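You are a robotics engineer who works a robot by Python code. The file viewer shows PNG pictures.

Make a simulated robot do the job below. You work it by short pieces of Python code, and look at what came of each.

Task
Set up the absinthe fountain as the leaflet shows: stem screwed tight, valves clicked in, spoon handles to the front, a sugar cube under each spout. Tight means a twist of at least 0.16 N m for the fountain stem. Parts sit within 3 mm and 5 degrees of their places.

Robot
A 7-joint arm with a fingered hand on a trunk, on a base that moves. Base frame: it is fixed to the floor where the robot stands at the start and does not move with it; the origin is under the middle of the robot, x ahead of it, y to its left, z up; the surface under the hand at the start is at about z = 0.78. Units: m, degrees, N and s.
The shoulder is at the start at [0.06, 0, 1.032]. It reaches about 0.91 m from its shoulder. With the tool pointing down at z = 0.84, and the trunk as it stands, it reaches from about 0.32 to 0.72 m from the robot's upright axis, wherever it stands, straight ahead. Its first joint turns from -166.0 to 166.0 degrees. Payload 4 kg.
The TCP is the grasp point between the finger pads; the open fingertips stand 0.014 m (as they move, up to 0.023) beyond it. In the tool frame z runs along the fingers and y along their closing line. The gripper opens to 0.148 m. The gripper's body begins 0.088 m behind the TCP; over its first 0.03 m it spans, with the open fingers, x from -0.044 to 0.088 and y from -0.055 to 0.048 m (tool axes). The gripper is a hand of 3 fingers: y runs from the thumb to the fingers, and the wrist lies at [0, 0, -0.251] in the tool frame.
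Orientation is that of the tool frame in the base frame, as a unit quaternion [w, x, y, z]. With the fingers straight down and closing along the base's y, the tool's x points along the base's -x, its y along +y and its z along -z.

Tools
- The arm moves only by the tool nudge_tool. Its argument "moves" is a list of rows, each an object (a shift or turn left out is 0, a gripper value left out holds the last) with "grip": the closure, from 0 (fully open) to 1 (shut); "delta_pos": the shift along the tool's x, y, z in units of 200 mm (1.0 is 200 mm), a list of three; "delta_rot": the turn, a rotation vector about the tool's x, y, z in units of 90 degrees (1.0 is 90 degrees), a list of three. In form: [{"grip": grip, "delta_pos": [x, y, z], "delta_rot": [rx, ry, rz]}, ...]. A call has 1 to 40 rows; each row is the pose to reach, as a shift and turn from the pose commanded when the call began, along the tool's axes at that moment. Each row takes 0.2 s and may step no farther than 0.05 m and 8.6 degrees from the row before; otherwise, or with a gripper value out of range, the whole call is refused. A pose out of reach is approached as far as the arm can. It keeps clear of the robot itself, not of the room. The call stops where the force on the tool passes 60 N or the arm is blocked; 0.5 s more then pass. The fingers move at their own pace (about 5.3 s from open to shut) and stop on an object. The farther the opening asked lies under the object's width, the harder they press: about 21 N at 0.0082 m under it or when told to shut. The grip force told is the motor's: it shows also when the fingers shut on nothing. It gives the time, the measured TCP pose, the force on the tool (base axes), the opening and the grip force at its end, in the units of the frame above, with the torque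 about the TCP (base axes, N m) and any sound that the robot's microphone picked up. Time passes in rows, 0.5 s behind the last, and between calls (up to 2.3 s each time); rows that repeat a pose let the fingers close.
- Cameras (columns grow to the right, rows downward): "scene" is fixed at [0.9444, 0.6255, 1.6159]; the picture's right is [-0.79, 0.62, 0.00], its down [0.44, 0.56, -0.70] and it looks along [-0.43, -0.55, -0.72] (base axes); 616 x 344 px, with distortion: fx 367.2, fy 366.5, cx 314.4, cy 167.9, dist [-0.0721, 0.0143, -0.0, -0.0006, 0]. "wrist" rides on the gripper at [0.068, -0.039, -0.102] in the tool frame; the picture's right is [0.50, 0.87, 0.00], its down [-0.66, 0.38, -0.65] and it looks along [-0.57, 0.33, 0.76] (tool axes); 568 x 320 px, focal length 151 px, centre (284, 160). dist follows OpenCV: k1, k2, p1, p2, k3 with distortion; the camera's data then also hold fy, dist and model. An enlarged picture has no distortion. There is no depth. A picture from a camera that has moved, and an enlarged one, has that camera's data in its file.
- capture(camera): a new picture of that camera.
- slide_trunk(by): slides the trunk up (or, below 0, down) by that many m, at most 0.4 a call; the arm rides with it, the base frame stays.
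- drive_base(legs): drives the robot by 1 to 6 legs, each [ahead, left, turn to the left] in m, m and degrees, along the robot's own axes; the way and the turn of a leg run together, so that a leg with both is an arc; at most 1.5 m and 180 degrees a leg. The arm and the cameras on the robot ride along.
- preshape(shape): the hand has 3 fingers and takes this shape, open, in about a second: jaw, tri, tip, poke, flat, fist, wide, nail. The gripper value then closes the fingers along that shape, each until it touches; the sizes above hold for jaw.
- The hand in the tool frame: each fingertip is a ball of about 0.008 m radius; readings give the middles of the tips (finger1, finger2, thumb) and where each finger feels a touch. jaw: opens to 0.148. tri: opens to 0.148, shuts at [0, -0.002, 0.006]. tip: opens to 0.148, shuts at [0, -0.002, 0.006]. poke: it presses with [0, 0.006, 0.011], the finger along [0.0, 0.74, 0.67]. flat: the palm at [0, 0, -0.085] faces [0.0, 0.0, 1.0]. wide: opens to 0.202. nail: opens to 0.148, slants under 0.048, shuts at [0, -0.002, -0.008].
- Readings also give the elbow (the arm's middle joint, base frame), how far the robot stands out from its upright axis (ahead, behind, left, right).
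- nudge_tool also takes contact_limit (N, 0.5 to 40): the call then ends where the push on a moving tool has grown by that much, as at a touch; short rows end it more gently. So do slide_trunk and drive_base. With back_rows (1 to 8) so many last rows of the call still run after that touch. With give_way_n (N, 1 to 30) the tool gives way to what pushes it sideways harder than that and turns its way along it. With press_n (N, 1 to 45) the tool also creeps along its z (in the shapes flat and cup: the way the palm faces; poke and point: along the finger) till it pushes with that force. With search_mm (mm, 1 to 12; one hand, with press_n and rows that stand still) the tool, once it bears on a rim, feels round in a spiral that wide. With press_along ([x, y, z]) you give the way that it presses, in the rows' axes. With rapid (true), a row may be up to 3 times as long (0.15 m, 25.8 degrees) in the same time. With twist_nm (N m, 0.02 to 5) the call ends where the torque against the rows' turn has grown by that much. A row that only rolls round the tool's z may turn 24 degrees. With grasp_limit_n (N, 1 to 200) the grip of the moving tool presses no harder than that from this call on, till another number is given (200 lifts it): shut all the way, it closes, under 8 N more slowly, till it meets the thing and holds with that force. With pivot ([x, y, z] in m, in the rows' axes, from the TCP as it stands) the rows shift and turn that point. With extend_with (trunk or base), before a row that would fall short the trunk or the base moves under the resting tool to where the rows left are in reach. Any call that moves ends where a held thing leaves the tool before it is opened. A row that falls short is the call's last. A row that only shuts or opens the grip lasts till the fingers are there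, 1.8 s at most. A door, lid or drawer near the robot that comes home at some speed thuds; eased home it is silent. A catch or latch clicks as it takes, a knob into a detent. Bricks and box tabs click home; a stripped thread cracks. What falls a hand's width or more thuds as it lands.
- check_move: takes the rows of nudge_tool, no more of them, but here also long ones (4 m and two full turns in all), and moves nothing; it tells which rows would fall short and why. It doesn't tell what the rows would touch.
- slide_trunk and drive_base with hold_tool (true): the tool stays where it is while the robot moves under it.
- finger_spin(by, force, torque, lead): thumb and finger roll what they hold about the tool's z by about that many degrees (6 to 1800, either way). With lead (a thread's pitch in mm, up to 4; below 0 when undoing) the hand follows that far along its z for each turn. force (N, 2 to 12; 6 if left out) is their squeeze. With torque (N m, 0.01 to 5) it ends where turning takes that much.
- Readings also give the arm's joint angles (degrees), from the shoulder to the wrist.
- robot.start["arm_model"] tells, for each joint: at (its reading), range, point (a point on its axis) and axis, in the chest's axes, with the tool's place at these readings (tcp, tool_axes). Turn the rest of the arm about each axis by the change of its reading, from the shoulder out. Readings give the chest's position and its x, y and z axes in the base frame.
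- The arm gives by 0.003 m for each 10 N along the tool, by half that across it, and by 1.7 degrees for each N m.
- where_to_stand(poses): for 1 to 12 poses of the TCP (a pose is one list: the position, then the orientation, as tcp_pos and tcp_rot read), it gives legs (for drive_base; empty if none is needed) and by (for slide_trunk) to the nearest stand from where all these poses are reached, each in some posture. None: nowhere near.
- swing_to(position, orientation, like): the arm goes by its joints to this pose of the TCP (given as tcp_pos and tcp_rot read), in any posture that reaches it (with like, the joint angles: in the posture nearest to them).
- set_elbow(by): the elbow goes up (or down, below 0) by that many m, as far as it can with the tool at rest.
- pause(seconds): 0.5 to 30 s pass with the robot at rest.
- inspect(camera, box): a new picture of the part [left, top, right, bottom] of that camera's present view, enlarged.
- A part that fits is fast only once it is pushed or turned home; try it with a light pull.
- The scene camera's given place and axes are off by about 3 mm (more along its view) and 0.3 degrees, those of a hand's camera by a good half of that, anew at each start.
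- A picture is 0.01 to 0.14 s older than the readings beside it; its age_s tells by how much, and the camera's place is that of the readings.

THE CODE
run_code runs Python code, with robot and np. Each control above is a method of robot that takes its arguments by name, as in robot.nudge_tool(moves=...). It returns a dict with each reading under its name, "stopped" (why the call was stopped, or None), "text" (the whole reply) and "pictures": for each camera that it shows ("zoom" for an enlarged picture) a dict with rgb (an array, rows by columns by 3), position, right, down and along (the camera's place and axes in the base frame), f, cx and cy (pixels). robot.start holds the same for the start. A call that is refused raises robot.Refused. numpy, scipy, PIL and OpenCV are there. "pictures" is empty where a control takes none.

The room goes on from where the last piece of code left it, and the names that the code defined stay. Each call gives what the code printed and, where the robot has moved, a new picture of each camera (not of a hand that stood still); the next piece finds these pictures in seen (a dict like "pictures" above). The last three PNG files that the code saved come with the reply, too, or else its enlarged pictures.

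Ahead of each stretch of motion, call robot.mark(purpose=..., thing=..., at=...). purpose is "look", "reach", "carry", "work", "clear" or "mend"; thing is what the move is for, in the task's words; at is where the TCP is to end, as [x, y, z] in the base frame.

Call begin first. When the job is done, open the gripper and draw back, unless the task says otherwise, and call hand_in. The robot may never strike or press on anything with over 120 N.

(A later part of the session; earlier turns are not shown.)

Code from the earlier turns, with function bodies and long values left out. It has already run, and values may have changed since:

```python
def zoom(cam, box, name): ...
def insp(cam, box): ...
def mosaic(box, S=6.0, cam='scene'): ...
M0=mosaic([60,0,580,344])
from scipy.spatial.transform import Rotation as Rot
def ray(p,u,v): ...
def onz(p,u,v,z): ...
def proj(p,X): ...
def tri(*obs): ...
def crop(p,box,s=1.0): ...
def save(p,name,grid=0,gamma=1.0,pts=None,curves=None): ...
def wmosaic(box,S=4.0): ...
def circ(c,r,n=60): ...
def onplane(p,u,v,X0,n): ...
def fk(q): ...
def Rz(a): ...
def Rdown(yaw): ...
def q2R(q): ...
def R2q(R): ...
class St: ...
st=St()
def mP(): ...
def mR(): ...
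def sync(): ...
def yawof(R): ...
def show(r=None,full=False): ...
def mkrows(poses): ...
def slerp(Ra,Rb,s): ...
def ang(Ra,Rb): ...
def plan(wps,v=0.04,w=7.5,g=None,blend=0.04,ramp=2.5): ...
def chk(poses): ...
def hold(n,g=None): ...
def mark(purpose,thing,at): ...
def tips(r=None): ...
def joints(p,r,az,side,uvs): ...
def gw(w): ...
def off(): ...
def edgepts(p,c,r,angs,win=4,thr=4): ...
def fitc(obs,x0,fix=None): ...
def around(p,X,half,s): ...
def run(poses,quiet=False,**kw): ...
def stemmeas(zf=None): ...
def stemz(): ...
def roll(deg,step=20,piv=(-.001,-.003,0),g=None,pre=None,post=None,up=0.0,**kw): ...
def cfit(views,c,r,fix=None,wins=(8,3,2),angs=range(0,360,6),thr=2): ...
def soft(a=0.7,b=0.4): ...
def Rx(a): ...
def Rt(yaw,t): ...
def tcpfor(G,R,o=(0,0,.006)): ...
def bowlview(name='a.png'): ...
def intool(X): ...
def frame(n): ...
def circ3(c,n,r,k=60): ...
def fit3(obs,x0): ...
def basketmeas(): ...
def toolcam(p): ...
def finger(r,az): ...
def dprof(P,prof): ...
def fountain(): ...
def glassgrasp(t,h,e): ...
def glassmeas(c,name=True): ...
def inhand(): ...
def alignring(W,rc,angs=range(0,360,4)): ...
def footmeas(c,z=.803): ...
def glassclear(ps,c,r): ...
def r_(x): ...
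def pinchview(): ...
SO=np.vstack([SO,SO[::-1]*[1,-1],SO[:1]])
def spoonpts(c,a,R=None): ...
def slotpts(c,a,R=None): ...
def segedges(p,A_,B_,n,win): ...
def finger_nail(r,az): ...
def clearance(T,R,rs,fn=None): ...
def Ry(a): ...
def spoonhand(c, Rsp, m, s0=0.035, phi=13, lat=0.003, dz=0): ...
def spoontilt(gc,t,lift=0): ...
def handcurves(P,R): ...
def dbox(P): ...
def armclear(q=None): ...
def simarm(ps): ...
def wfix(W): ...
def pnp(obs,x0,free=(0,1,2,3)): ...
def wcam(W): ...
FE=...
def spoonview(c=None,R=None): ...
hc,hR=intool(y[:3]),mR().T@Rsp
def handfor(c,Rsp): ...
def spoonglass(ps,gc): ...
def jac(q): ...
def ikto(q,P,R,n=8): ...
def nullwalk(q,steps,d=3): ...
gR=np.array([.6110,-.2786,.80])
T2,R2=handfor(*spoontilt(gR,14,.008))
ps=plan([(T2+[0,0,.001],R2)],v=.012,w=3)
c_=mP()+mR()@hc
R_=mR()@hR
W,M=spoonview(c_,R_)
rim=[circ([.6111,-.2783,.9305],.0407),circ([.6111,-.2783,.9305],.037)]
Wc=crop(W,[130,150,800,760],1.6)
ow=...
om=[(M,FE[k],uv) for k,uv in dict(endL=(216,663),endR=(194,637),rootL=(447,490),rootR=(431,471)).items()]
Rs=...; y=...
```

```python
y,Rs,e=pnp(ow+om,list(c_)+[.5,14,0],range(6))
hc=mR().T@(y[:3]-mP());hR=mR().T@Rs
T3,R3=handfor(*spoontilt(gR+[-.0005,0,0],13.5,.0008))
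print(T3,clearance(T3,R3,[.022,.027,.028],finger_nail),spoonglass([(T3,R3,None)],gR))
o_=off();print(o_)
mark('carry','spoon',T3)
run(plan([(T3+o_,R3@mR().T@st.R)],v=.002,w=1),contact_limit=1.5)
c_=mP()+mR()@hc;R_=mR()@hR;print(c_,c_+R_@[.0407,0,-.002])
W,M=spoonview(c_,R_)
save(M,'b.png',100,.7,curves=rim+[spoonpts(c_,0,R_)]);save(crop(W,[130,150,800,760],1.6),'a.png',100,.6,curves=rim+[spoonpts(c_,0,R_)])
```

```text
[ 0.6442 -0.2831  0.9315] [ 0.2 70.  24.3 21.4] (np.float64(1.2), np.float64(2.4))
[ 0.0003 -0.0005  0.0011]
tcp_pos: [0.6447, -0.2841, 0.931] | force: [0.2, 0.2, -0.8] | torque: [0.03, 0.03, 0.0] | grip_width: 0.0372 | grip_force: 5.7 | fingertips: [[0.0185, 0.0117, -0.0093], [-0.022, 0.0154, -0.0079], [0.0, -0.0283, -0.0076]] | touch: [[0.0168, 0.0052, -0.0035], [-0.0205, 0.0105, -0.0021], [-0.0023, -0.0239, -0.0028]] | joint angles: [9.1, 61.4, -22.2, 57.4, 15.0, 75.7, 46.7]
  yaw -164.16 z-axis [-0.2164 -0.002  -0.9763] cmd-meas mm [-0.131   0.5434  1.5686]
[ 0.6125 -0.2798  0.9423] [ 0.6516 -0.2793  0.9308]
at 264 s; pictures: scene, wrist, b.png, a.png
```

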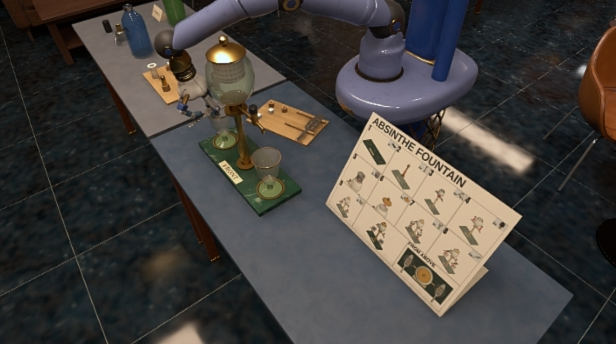

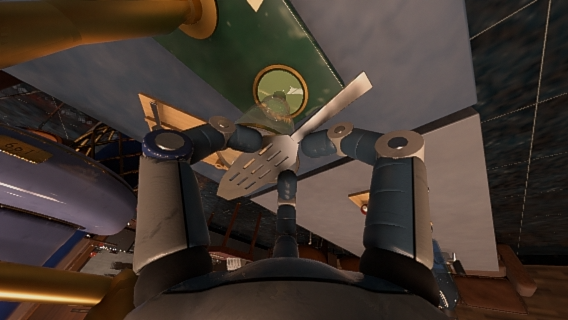

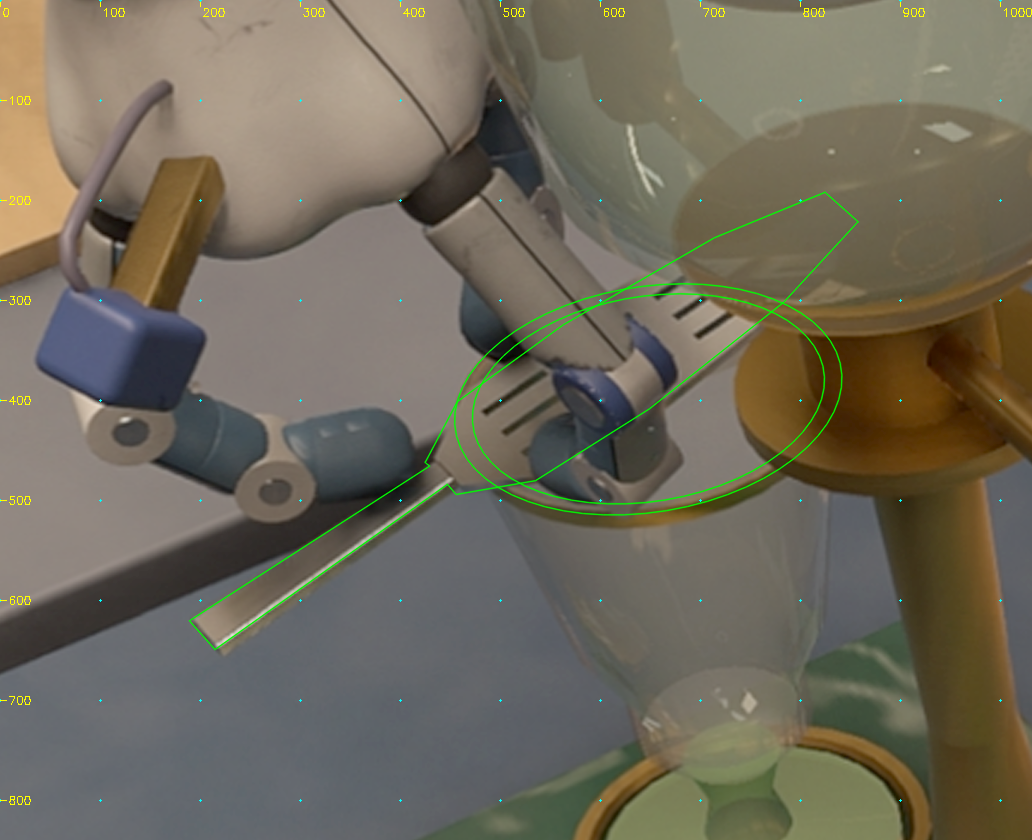

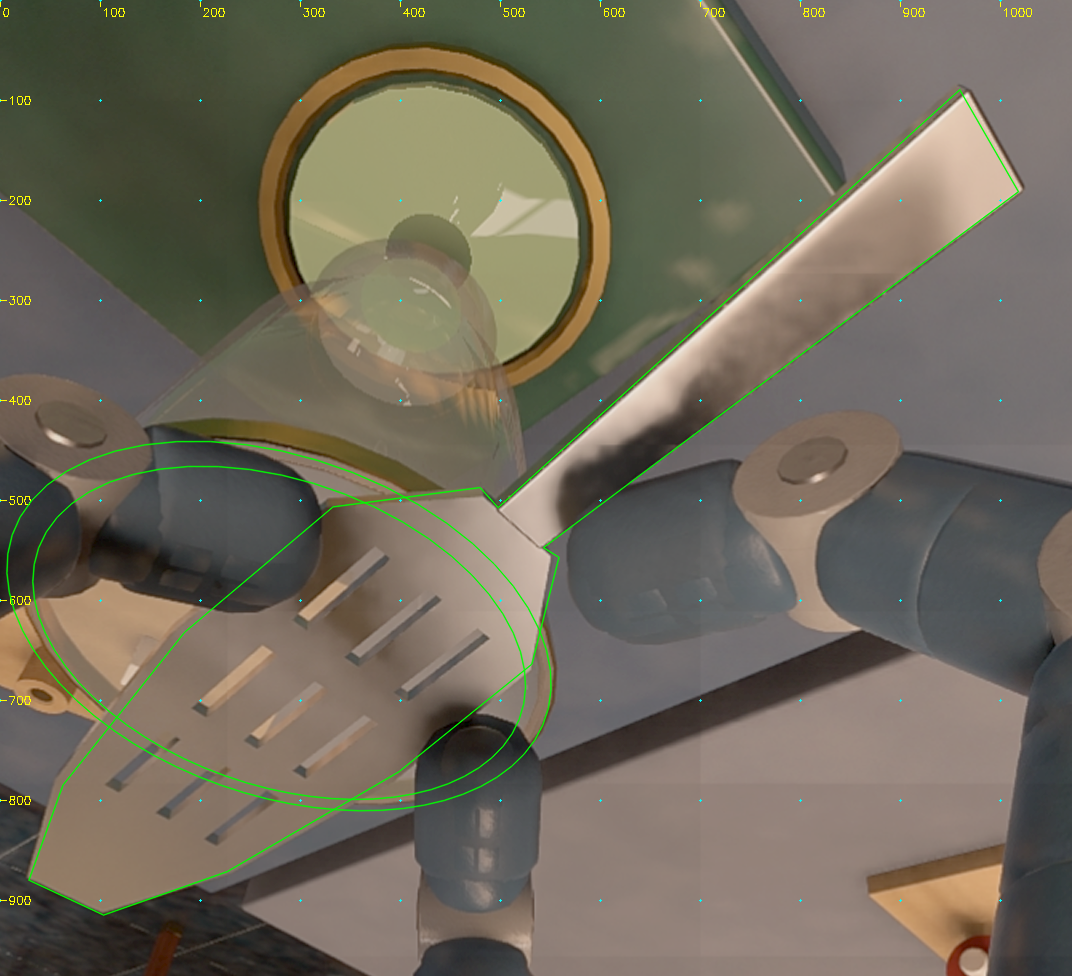

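```python
mark('clear','spoon',st.P)
run(hold(1,gw(.039))+hold(1,gw(.0425))+hold(1,gw(.046))+hold(1,gw(.0495)))
cT=np.array([.6111,-.2783,.9325]);RT=Rz(.47)
W,M=spoonview(cT,RT)
save(M,'b.png',100,.7,curves=rim+[spoonpts(cT,0,RT)]);Wc=crop(W,[130,150,800,760],1.6);save(Wc,'a.png',100,.6,curves=rim+[spoonpts(cT,0,RT)]);print(tips())
```

```text
tcp_pos: [0.6448, -0.284, 0.9313] | force: [-0.2, -0.7, -0.1] | mean force: [-0.06, 0.14, -0.36] | torque: [-0.02, 0.0, 0.04] | grip_width: 0.0488 | grip_force: 0.0 | fingertips: [[0.028, 0.0157, -0.0083], [-0.028, 0.0157, -0.008], [0.0004, -0.0319, -0.0071]] | joint angles: [9.1, 61.4, -22.2, 57.3, 15.0, 75.7, 46.7]
  yaw -164.16 z-axis [-0.2164 -0.002  -0.9763] cmd-meas mm [-0.231   0.4434  1.2686]
[[ 0.6771 -0.2915  0.9327]
 [ 0.6244 -0.3067  0.9441]
 [ 0.6382 -0.2532  0.94  ]]
at 265 s; pictures: scene, wrist, b.png, a.png
```

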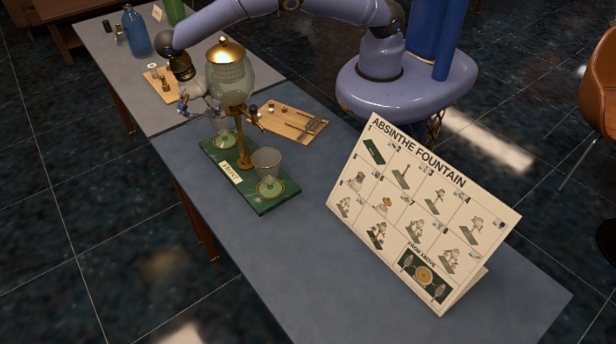

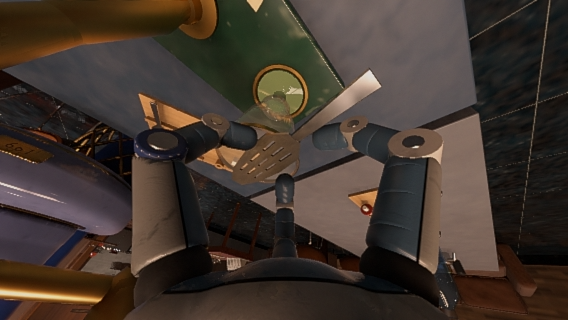

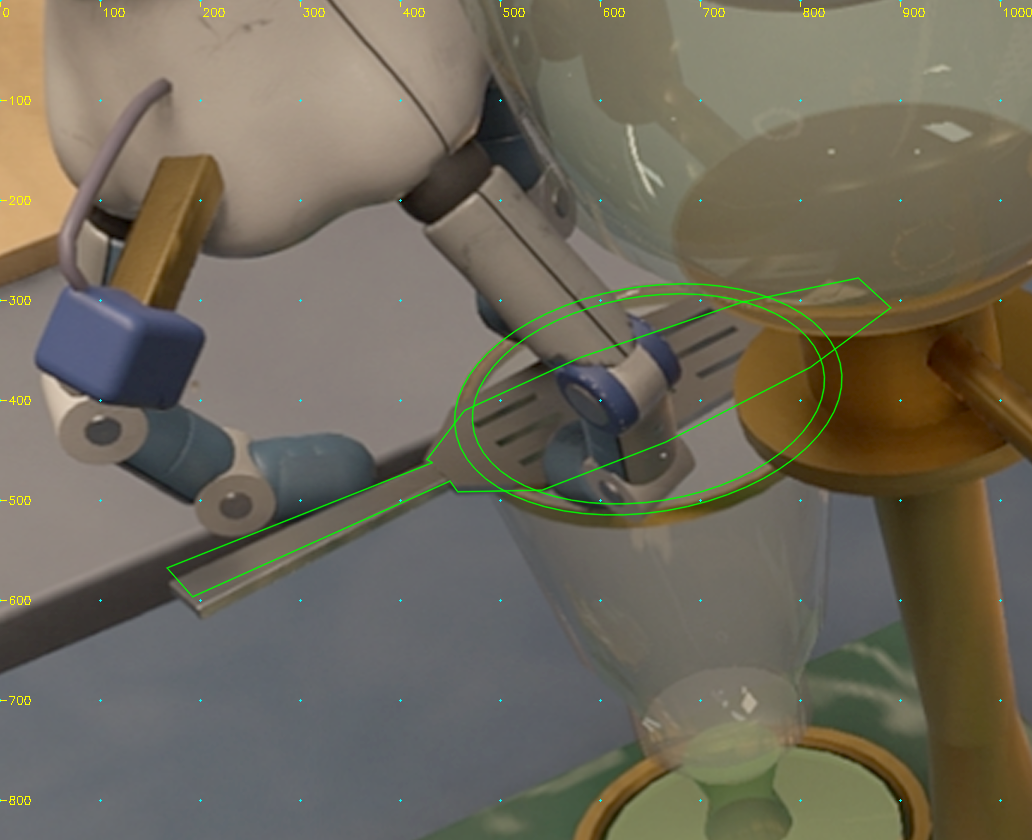

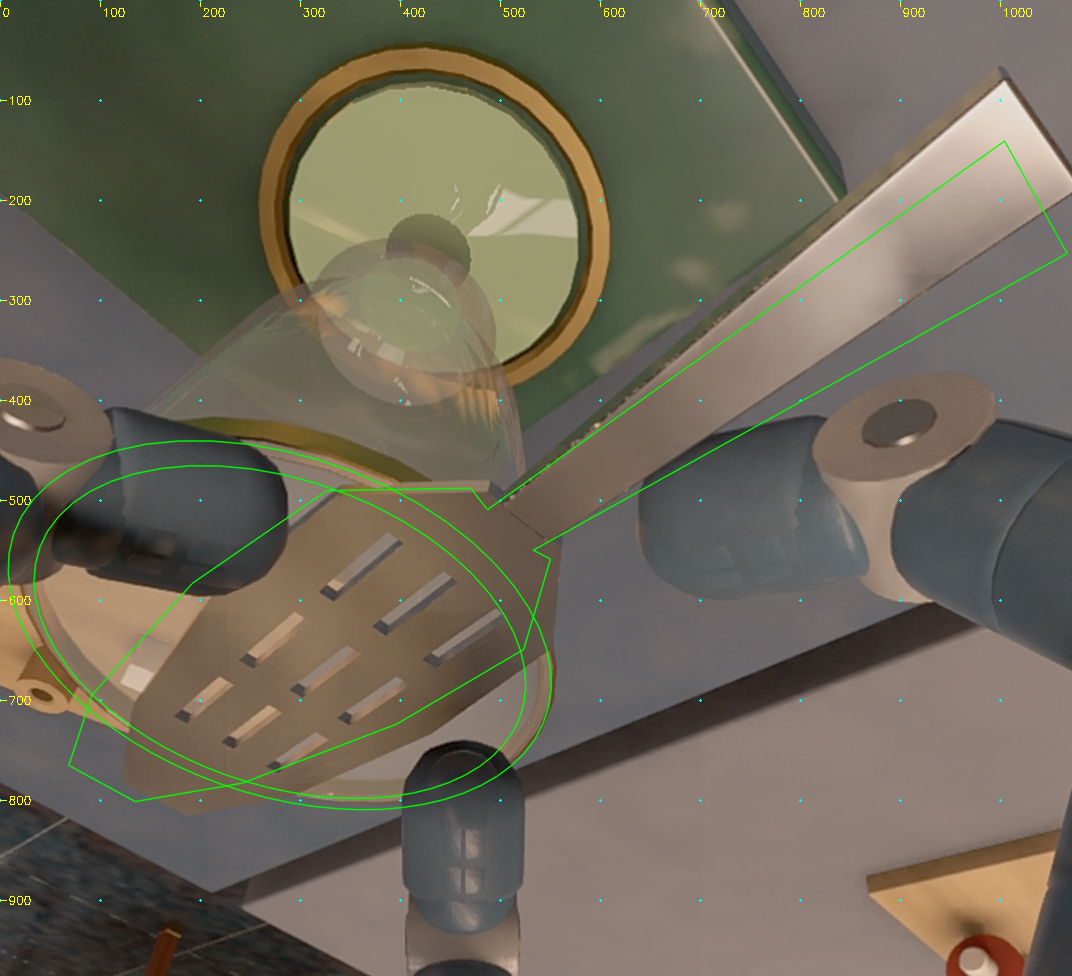

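```python
Wc=crop(W,[100,150,840,760],1.6)
save(Wc,'a.png',50,.6)
save(crop(M,[150,260,860,660],1.5),'b.png',50,.7)
```

```text
at 265 s; pictures: a.png, b.png
```

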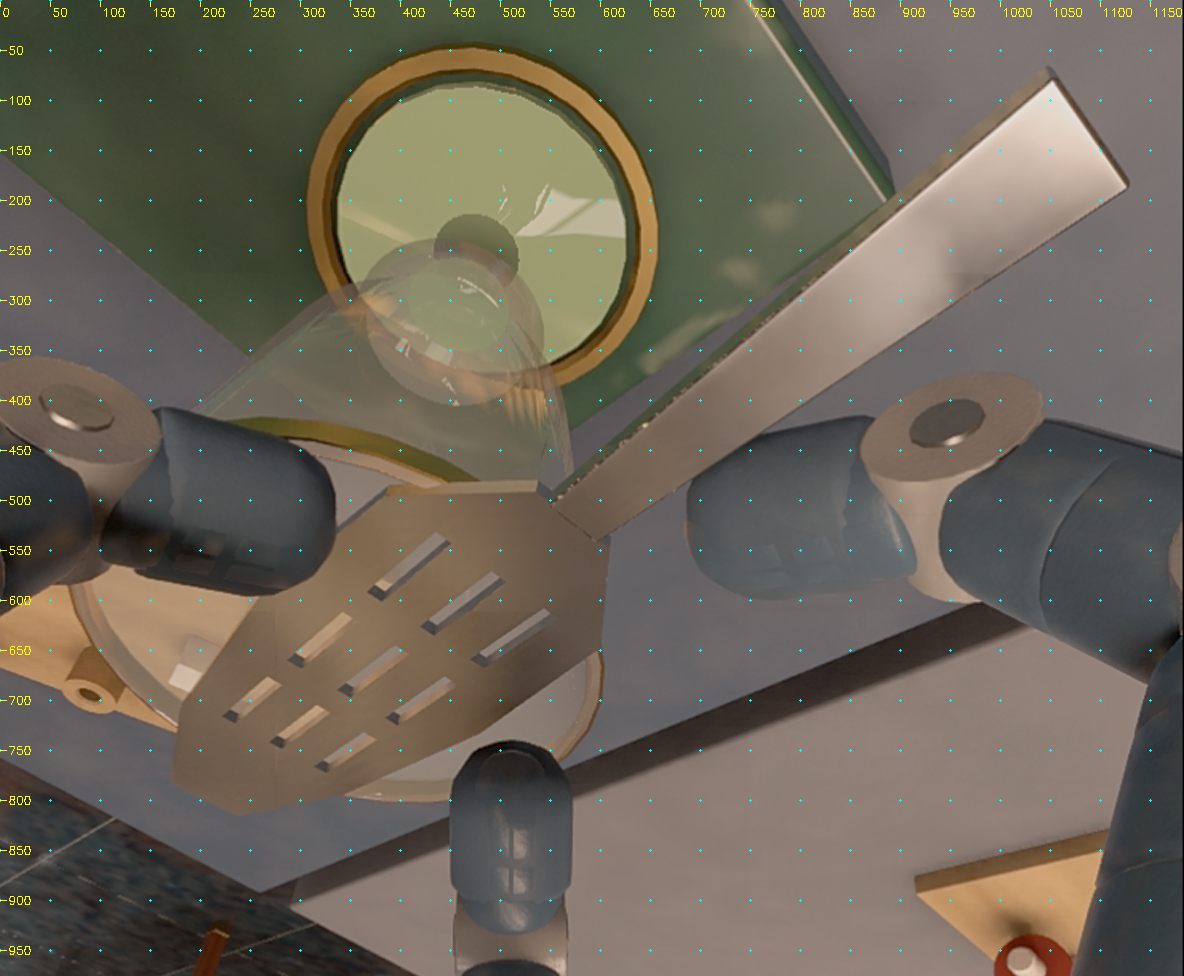

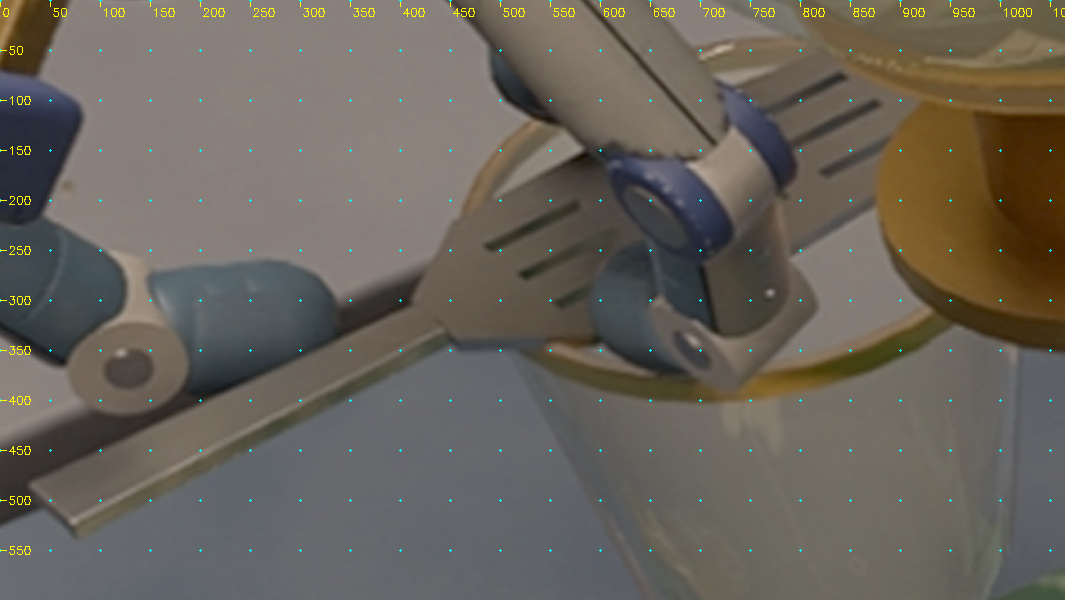

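```python
Mc=crop(M,[150,260,860,660],1.5)
ow=[(Wc,FE[k],uv) for k,uv in dict(endL=(1052,80),endR=(1127,187),rootL=(555,505),rootR=(597,540),tipL=(170,779),tipR=(240,815),shL=(388,494),shR=(601,650),slot=(373,671)).items()]
om=[(Mc,FE[k],uv) for k,uv in dict(endL=(74,526),endR=(30,485),rootL=(445,328),rootR=(420,303)).items()]
for o in (ow,om,ow+om):
    y,Rs,e=pnp(o,list(cT)+[.5,0,0],(0,1,3));print(y,e)
y,Rs,e=pnp(ow+om,list(cT)+[.5,0,0],range(6));print(y,e)
print(fitc([(Wc,[(300,441),(370,455),(445,481),(603,680),(590,728),(400,801),(75,610),(100,665),(150,713)])],[.611,-.278,.9305,.0407],{2:.9305}))
print(fitc([(Mc,[(463,210),(490,155),(620,373),(800,372),(900,335),(760,38)])],[.611,-.278,.9305,.0407],{2:.9305}))
print((tips()-y[:3])@Rs)
```

```text
[ 0.6138 -0.2829  0.9325  5.4086  0.      0.    ] [-0.3 -0.4  0.3  0.4 -0.5 -0.2  0.7  0.3 -0.4  1.1 -0.9  0.6  0.5  0.2  0.1 -0.9  0.1  0.1]
[ 0.6122 -0.2825  0.9325  5.2629  0.      0.    ] [ 0.5 -0.5  0.3 -0.5  0.   0.6 -0.8  0.5]
[ 0.6135 -0.2829  0.9325  5.4971  0.      0.    ] [-1.2 -0.2 -0.5  0.6 -0.9 -0.1  0.3  0.4 -0.4  1.2 -1.   0.7  0.1  0.4 -0.2 -0.8 -0.1  0.2 -0.8 -0.  -1.   0.1 -1.3  1.  -2.2  0.9]
[ 0.6135 -0.283   0.932   5.6821 -0.5546 -0.9942] [-1.4 -0.2 -0.5  0.8 -1.  -0.2  0.2  0.4  0.1  0.5 -0.5  0.2  0.2  0.  -0.2 -0.7  0.1 -0.1 -0.7 -0.3 -1.  -0.4 -1.2  1.1 -2.1  0.9]
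(array([ 0.6124, -0.2782,  0.9305,  0.0403]), 0.00017)
(array([ 0.6111, -0.2783,  0.9305,  0.0404]), 0.00012)
[[ 0.0625 -0.0147 -0.0002]
 [ 0.0087 -0.0249  0.0115]
 [ 0.0277  0.0271  0.0082]]
at 265 s; pictures: none, as the robot has not moved
```

```python
def twopose(mid,az,r=.0283,z=.9318):
    R=Rdown(az-180);return np.array([mid[0],mid[1],z])-R@[0,r/2,-.008],R
cS=np.array([.6123,-.2827,.9325]);aS=5.35
midS=cS+Rz(aS)@[.078,.0007,0];midT=cT+RT@[.079,.0007,0]
Ta,Ra=twopose(midS,aS+47);Tb,Rb=twopose(midT,.47+32.2)
print(Ta,Tb)
ps=plan([(st.P+[.006,0,.013],st.R),(Ta+[0,0,.021],Ra),(Ta+[0,0,.0012],Ra)],v=.012,w=6,blend=[.006,.008])
ps=[(P,R,gw(.0495) if i<3 else gw(.041)) for i,(P,R,g) in enumerate(ps)]
Sp=np.vstack([np.linspace(SO[i],SO[i+1],25) for i in range(len(SO)-1)]);
def fspoon(P,R,r,c,a,fn=finger_nail):
    S=np.vstack([np.c_[Sp*[1,k],np.full(len(Sp),.0005)] for k in (1,.6,.2)])@Rz(a).T+c;o=[]
    for az in (30,150,270):
        Sx,rad=fn(r,az);o.append((np.linalg.norm((P+Sx@R.T)[:,None]-S[None],axis=2)-rad[:,None]).min())
    return np.round(np.array(o)*1000,1)
for (P,R,g),q in zip(ps,simarm(ps)):
    r_=.008+(1-g)*.074;P=P-[0,0,.0012];print(np.round(P,4),clearance(P,R,[r_]*3,finger_nail),fspoon(P,R,r_,cS,aS),spoonglass([(P,R,g)],gR)[1],armclear(q))
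chk(ps)
```

```text
[ 0.6787 -0.2661  0.9238] [ 0.6825 -0.265   0.9238]
[ 0.6455 -0.2836  0.9334] [ 1.4 71.  25.1 21.6] [2.6 6.8 6.3] 4.1 12.2
[ 0.6483 -0.2836  0.9395] [ 5.6 73.8 27.  22.1] [ 5.1 12.6 11. ] 10.2 15.2
[ 0.6534 -0.2818  0.9443] [10.2 77.3 30.1 21.2] [ 6.9 16.7 15.7] 15.1 17.9
[ 0.6574 -0.2793  0.9442] [10.2 78.8 32.6 19.4] [ 6.6 14.7 14.5] 15.2 18.2
[ 0.6614 -0.2768  0.9441] [10.4 80.2 35.6 17.6] [ 7.3 13.9 15.1] 15.4 18.6
[ 0.6654 -0.2743  0.944 ] [10.8 79.9 38.9 15.9] [ 8.  13.7 15.7] 15.7 19.0
[ 0.6695 -0.2718  0.9439] [10.8 79.4 42.4 14.5] [ 9.  14.2 16.2] 16.0 19.5
[ 0.6735 -0.2693  0.9437] [10.6 79.  46.  13.2] [11.1 15.1 16.8] 16.4 20.1
[ 0.6775 -0.2668  0.9426] [10.5 78.6 49.6 12.7] [12.9 14.3 16.6] 16.0 20.3
[ 0.6787 -0.2661  0.9326] [10.5 78.6 49.9 16.5] [ 7.1  7.  11.1] 8.8 14.9
[ 0.6787 -0.2661  0.926 ] [10.6 79.2 49.7 19.3] [5.1 5.  9.5] 4.7 11.4
[ 0.6787 -0.2661  0.9238] [10.8 79.5 49.8 20.3] [5.2 5.1 9.6] 3.7 10.3
12 rows: every row is in reach
fingertips at the last pose, as now bent (base frame): [[0.709, -0.253, 0.932], [0.675, -0.297, 0.932], [0.654, -0.246, 0.931]]
at 265 s; pictures: scene, wrist
```

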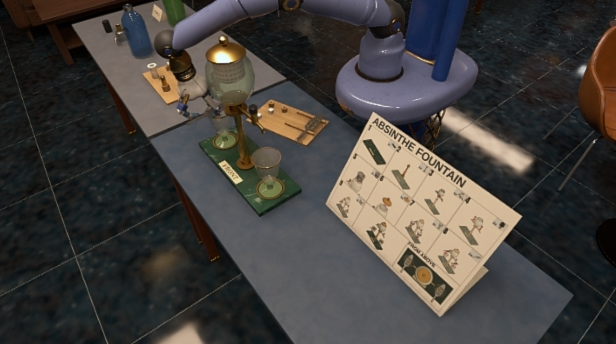

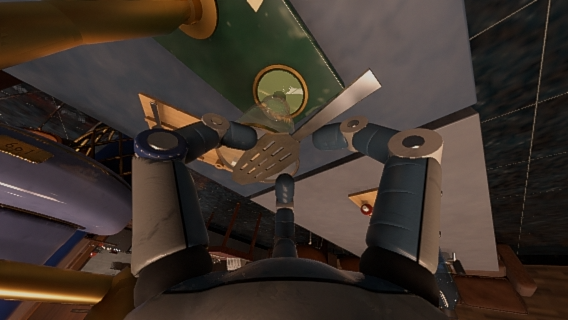

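```python
midS=cS+Rz(aS)@[.080,.0007,0]
Ta,Ra=twopose(midS,aS+46)
ps=plan([(st.P+[.006,0,.013],st.R),(Ta+[0,0,.021],Ra),(Ta+[0,0,.0012],Ra)],v=.010,w=6,blend=[.006,.006])
ps=[(P,R,gw(.0495) if i<3 else gw(.041)) for i,(P,R,g) in enumerate(ps)]
mark('mend','spoon',Ta)
run(ps,contact_limit=2.5)
def sview(cT,RT,rim,box=[150,20,420,230]):
    W=wcam(wmosaic(box,4));u,v=proj(M0,cT+[.025,0,0]);u=u/6+60;v=v/6;M=mosaic([int(u-45),int(v-35),int(u+45),int(v+30)]);M=crop(M,[50,90,490,330],2.6)
    cv=rim+[spoonpts(cT,0,RT)]
    save(M,'b.png',50,.7,curves=cv);save(W,'a.png',50,.6,curves=cv,pts=list(tips()));return W,M
W,M=sview(cT,RT,rim);print((tips()-cT)@RT)
```

```text
tcp_pos: [0.6805, -0.2657, 0.9227] | force: [0.0, 0.1, -0.9] | torque: [0.01, 0.05, 0.01] | grip_width: 0.0409 | grip_force: 0.1 | fingertips: [[0.0239, 0.0135, -0.0088], [-0.0246, 0.0143, -0.0078], [0.0005, -0.0287, -0.0073]] | joint angles: [11.7, 56.1, -12.5, 66.0, 12.0, 59.3, 13.4]
  yaw -128.41 z-axis [-0.0053  0.0019 -1.    ] cmd-meas mm [ 0.3354 -0.0063  2.3   ]
[[ 0.0951  0.0221 -0.0011]
 [ 0.0652 -0.0161 -0.002 ]
 [ 0.0475  0.0304 -0.0023]]
at 269 s; pictures: scene, wrist, b.png, a.png
```

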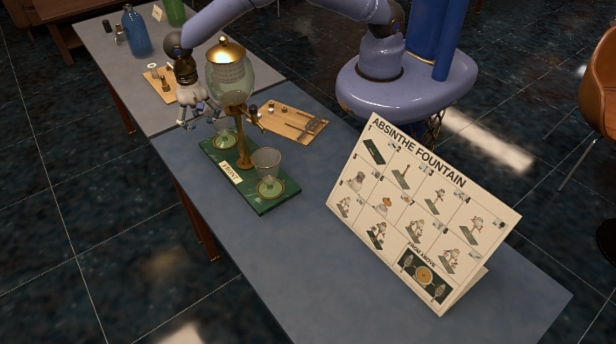

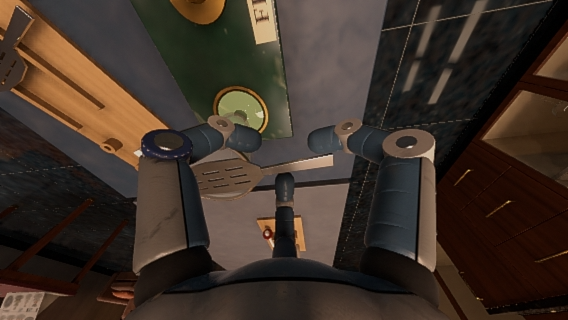

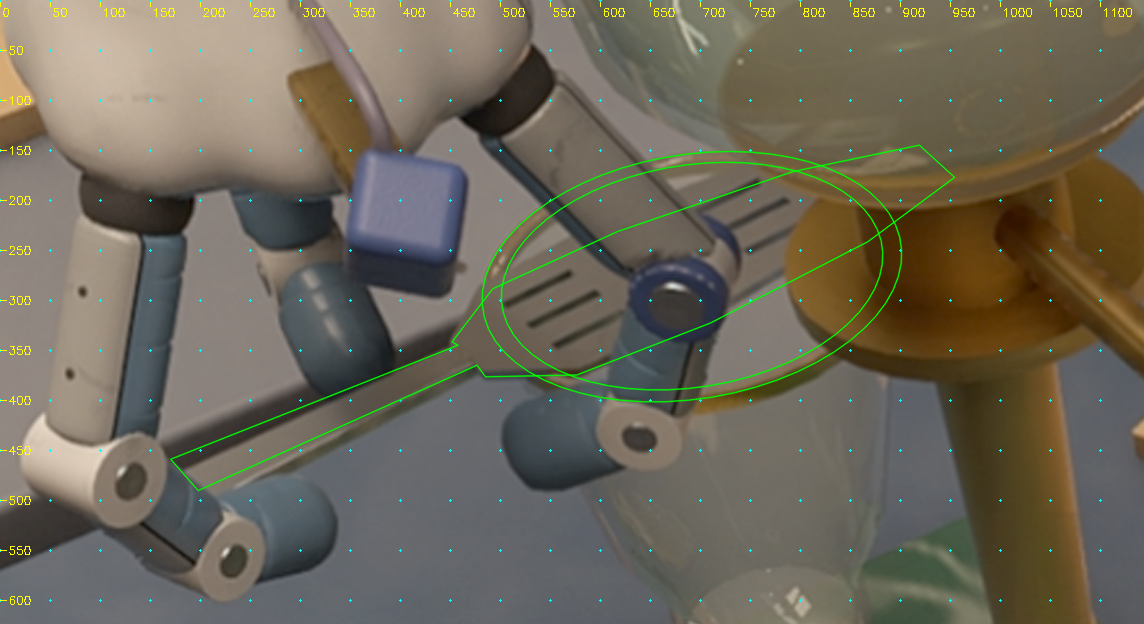

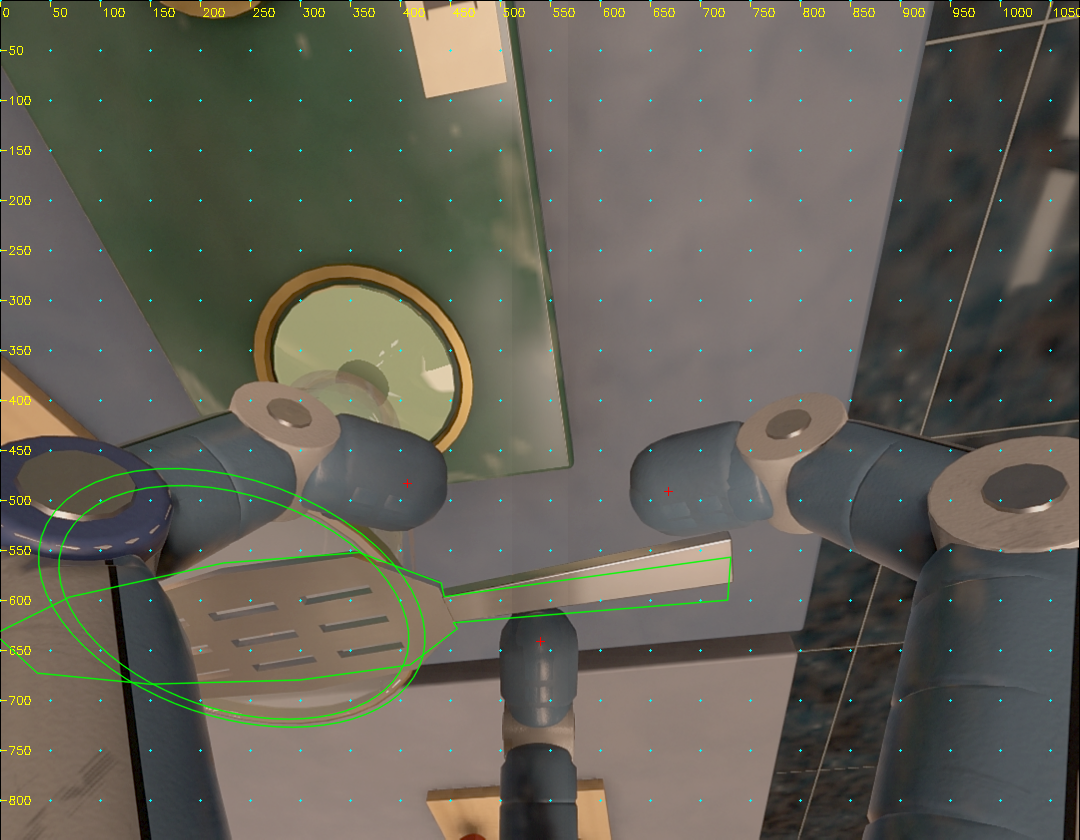

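```python
midT=cT+RT@[.0795,.0007,0]
Tb,Rb=twopose(midT,.47+34)
mark('mend','spoon',Tb)
run(plan([(Tb+[.0003,0,.0016],Rb)],v=.002,w=2.5))
W,M=sview(cT,RT,rim);print((tips()-cT)@RT)
```

```text
tcp_pos: [0.6823, -0.265, 0.9238] | force: [0.3, -0.7, 0.6] | torque: [-0.01, 0.0, -0.01] | grip_width: 0.0409 | grip_force: 0.1 | fingertips: [[0.0235, 0.0132, -0.0074], [-0.0246, 0.0143, -0.0078], [0.0005, -0.0287, -0.0073]] | joint angles: [9.9, 56.7, -15.8, 65.6, 15.4, 60.0, 28.4]
  yaw -145.09 z-axis [-0.0062  0.0064 -1.    ] cmd-meas mm [ 0.583  -0.2823  1.6   ]
[[ 0.0982  0.0151 -0.0015]
 [ 0.0592 -0.013  -0.001 ]
 [ 0.0555  0.0366 -0.0011]]
at 271 s; pictures: scene, wrist, b.png, a.png
```

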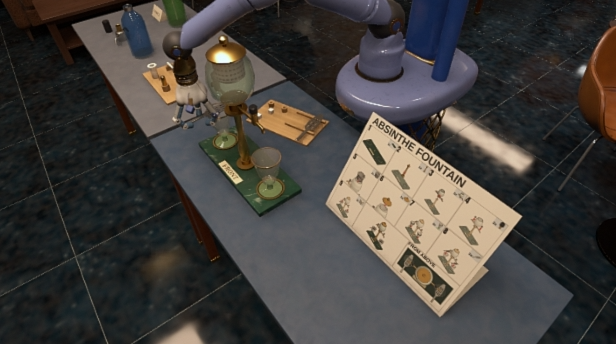

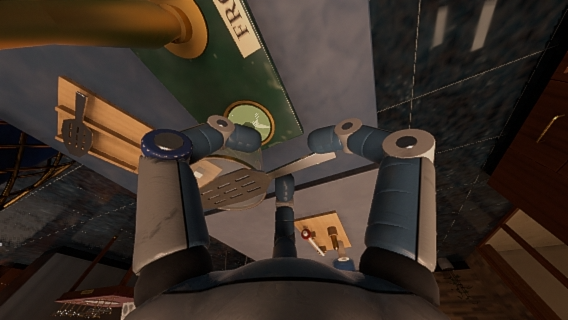

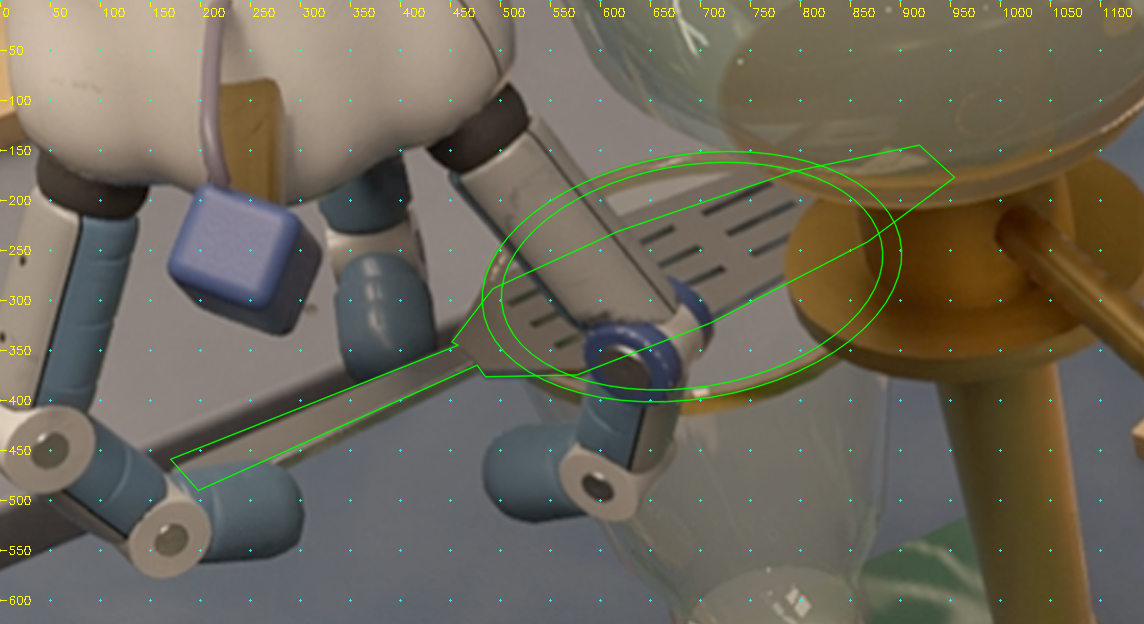

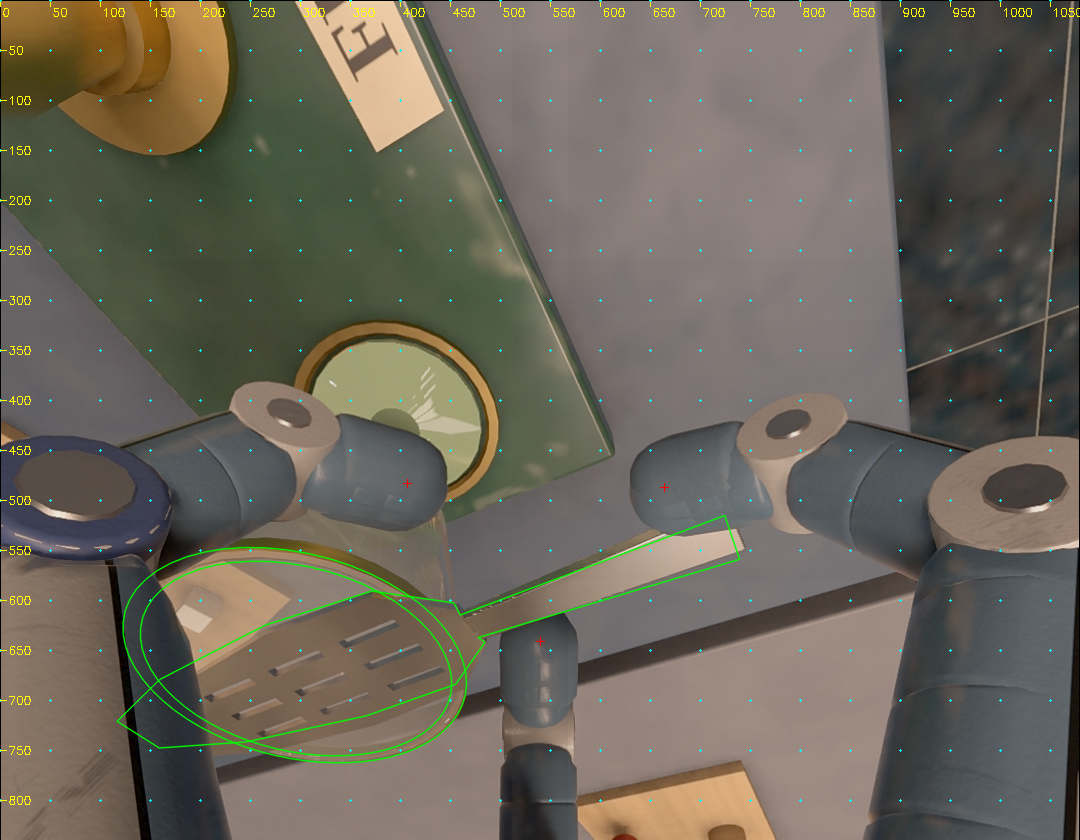

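```python
Wc=crop(W,[150,480,780,790],2)
save(Wc,'a.png',50,.6)
```

```text
at 271 s; pictures: a.png
```

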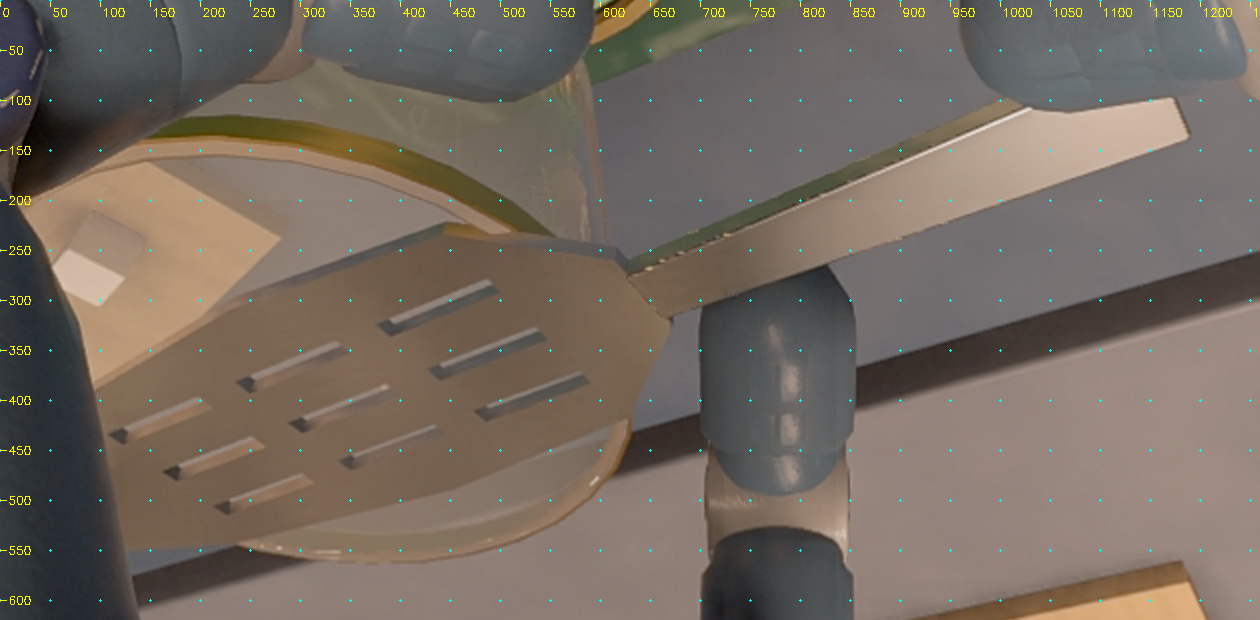

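```python
SL=[(s,l,0) for s in (.026,.004,-.018) for l in (.009,0,-.009)]
ow=[(Wc,X,uv) for X,uv in zip(SL,[(438,307),(488,353),(533,397),(292,367),(344,408),(391,447),(160,421),(214,458),(264,494)])]+[(Wc,FE[k],uv) for k,uv in dict(endR=(1187,138),rootL=(628,276),rootR=(668,318),shL=(450,233)).items()]
y,Rs,e=pnp(ow,list(cT)+[.5,0,0],(0,1,3));print(y,e)
print(pnp(ow,list(cT)+[.5,0,0],range(6))[::2])
g_=fitc([(Wc,[(170,138),(250,136),(340,152),(440,187),(500,222),(630,440),(590,498),(500,546),(380,563),(280,554)])],[.611,-.278,.9305,.0407],{2:.9305});print(g_)
print((tips()-y[:3])@Rs)
```

```text
[ 0.6116 -0.2819  0.9325  3.5116  0.      0.    ] [ 0.3 -0.2  0.1 -0.2  0.2 -0.4  0.3 -0.3  0.2 -0.2  0.3 -0.2  0.2 -0.3  0.1 -0.1  0.1 -0.2 -0.9  0.5 -0.2 -0.1 -0.4  0.1 -0.1  0.2]
(array([ 0.6122, -0.2812,  0.9334,  3.6315,  0.011 , -0.0535]), array([ 0.2, -0.1,  0.1, -0.1,  0.2, -0.2,  0.1, -0.1,  0.1,  0. ,  0.3,  0.1, -0.1, -0. , -0.1,  0.1, -0.1,  0.1,  0. ,  0.1, -0.1, -0.1, -0.2,
        0.1, -0.3,  0.1]))
(array([ 0.6116, -0.2784,  0.9305,  0.0403]), 7e-05)
[[ 0.0986  0.0135 -0.0015]
 [ 0.0581 -0.0125 -0.001 ]
 [ 0.0571  0.0372 -0.0011]]
at 271 s; pictures: none, as the robot has not moved
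```

```python
def about(piv,d,sh=(0,0,0)):
    return np.array(piv)+Rz(d)@(st.P-np.array(piv))+np.array(sh),Rz(d)@st.R
Tc,Rc=about(cT+RT@[.058,0,0],-3.1)
mark('mend','spoon',Tc)
run(plan([(Tc,Rc)],v=.002,w=1.5))
W,M=sview(cT,RT,rim);print((tips()-cT)@RT)
Wc=crop(W,[150,480,780,790],2)
save(Wc,'a.png',50,.6)
```

```text
tcp_pos: [0.6823, -0.2648, 0.9247] | force: [-0.2, 0.1, 0.3] | torque: [-0.03, -0.06, 0.04] | grip_width: 0.0409 | grip_force: 0.1 | fingertips: [[0.0235, 0.0132, -0.0074], [-0.0246, 0.0143, -0.0078], [0.0005, -0.0287, -0.0073]] | joint angles: [9.6, 56.8, -16.5, 65.4, 16.0, 60.2, 31.2]
  yaw -148.20 z-axis [-0.0025  0.0014 -1.    ] cmd-meas mm [ 1.2411 -1.2461  0.7   ]
[[ 0.0983  0.0138 -0.0005]
 [ 0.0577 -0.0121 -0.    ]
 [ 0.0568  0.0377 -0.0004]]
at 272 s; pictures: scene, wrist, b.png, a.png
```

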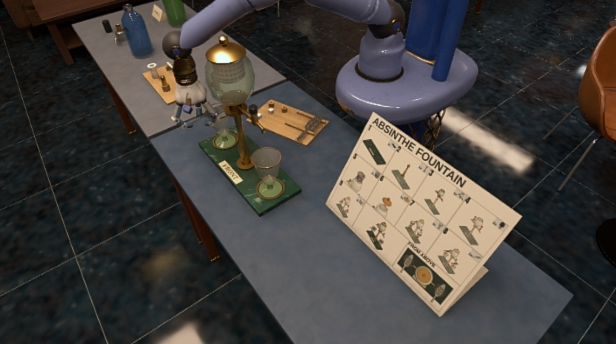

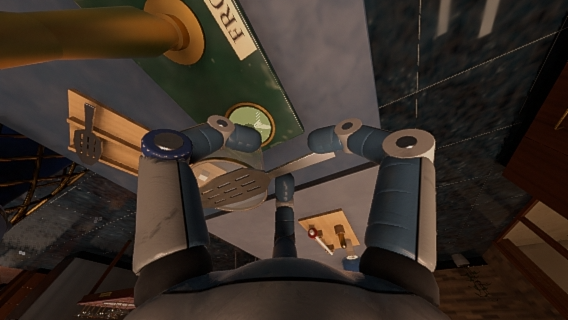

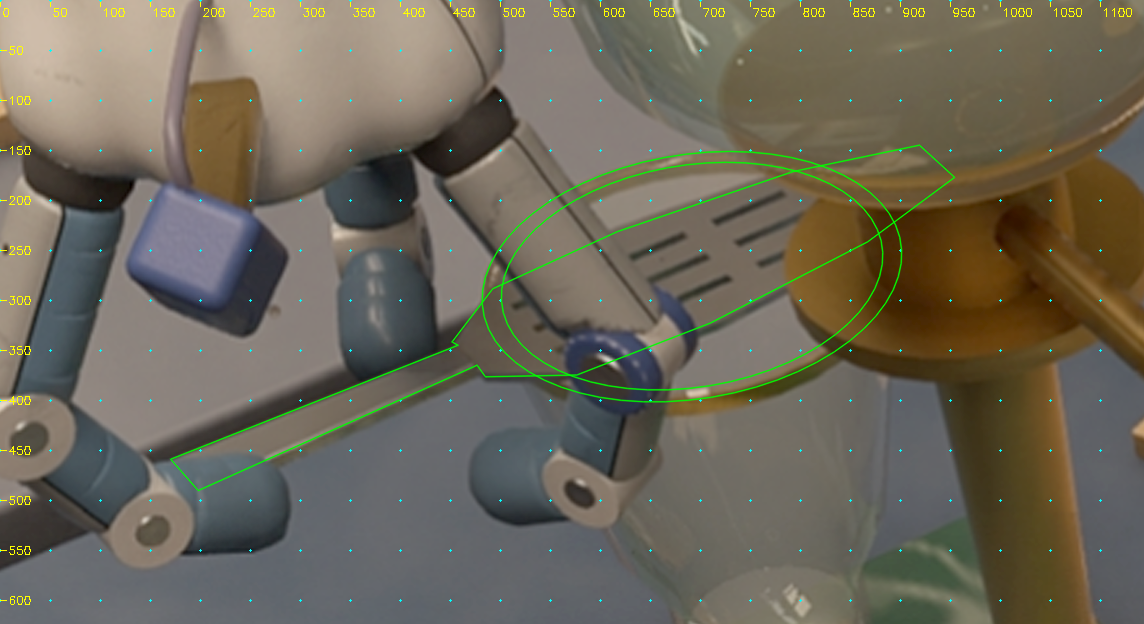

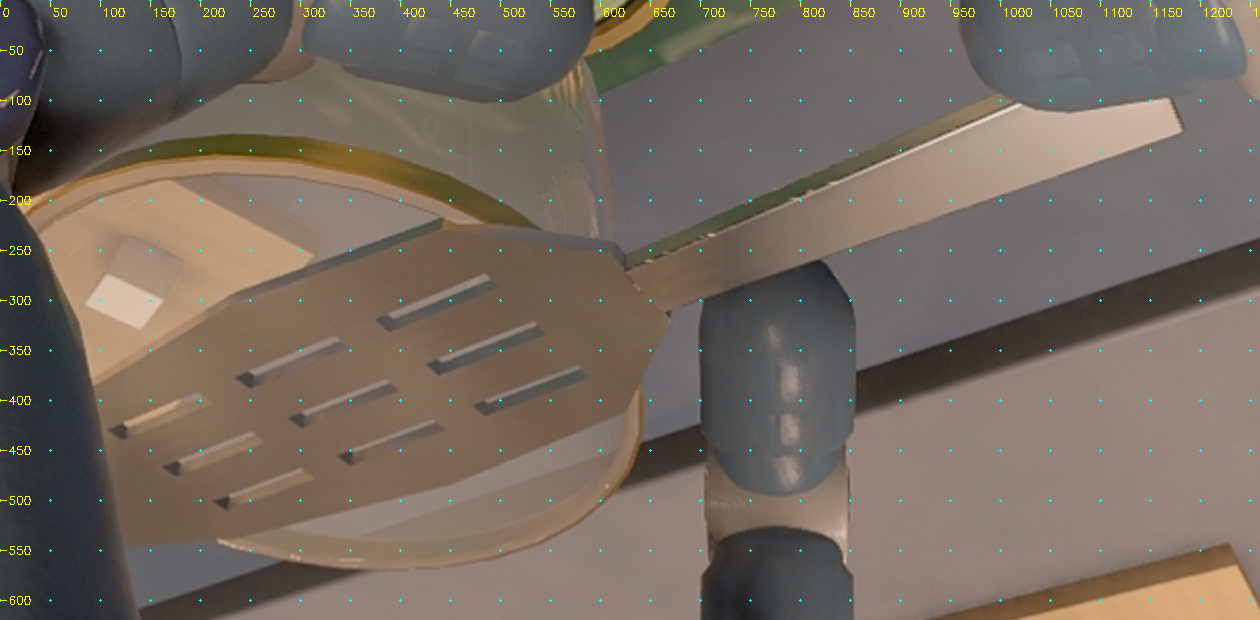

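```python
ow=[(Wc,X,uv) for X,uv in zip(SL,[(436,302),(486,348),(531,392),(291,362),(343,403),(391,442),(160,416),(213,454),(263,489)])]+[(Wc,FE[k],uv) for k,uv in dict(endR=(1182,131),rootL=(625,271),rootR=(665,313),shL=(447,228)).items()]
y,Rs,e=pnp(ow,list(cT)+[.5,0,0],(0,1,3));print(y,e)
print(pnp(ow,list(cT)+[.5,0,0],range(6))[::2])
rp=[(Wc,[(100,174),(230,154),(340,169),(440,199),(641,420),(622,484),(530,547),(390,570),(290,558),(40,203)])]
print(fitc(rp,[.611,-.278,.9305,.0407],{2:.9305}))
# spoon 2 from the scene camera
a2=19.6;c2=np.array([.266,-.191,.801])+Rz(a2)@[.0553,0,0]
u,v=proj(M0,[.36,-.24,.80]);u=u/6+60;v=v/6
B=mosaic([int(u-50),int(v-32),int(u+50),int(v+32)]);B=crop(B,[0,0,600,384],2)
save(B,'b.png',50,.7,curves=[spoonpts(c2,a2)],pts=[[.4466,-.3305,.803],[.3957,-.3276,.803]])
WB=wcam(wmosaic([50,80,130,180],6));save(crop(WB,[0,0,480,600],1.5),'a.png',50,.6,curves=[spoonpts(c2,a2)])
```

```text
[ 0.6104 -0.2776  0.9325  0.3858  0.      0.    ] [ 0.4 -0.2  0.2 -0.2  0.2 -0.5  0.3 -0.2  0.2 -0.1  0.2 -0.2  0.1 -0.1  0.1 -0.2  0.1 -0.1 -1.1  0.5 -0.1 -0.2 -0.3 -0.   0.   0.2]
(array([ 0.6112, -0.2769,  0.9335,  0.6858, -0.2357, -0.3282]), array([ 0.2, -0.1,  0.1, -0.1,  0.2, -0.2,  0. , -0.1,  0. ,  0.1,  0.1,  0.1, -0.2,  0. , -0. ,  0.1,  0. ,  0.2,  0. ,  0.2, -0.1, -0.2, -0.2,
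        0. , -0.2,  0.1]))
(array([ 0.6101, -0.2775,  0.9305,  0.0404]), 0.00013)
at 272 s; pictures: b.png, a.png
```

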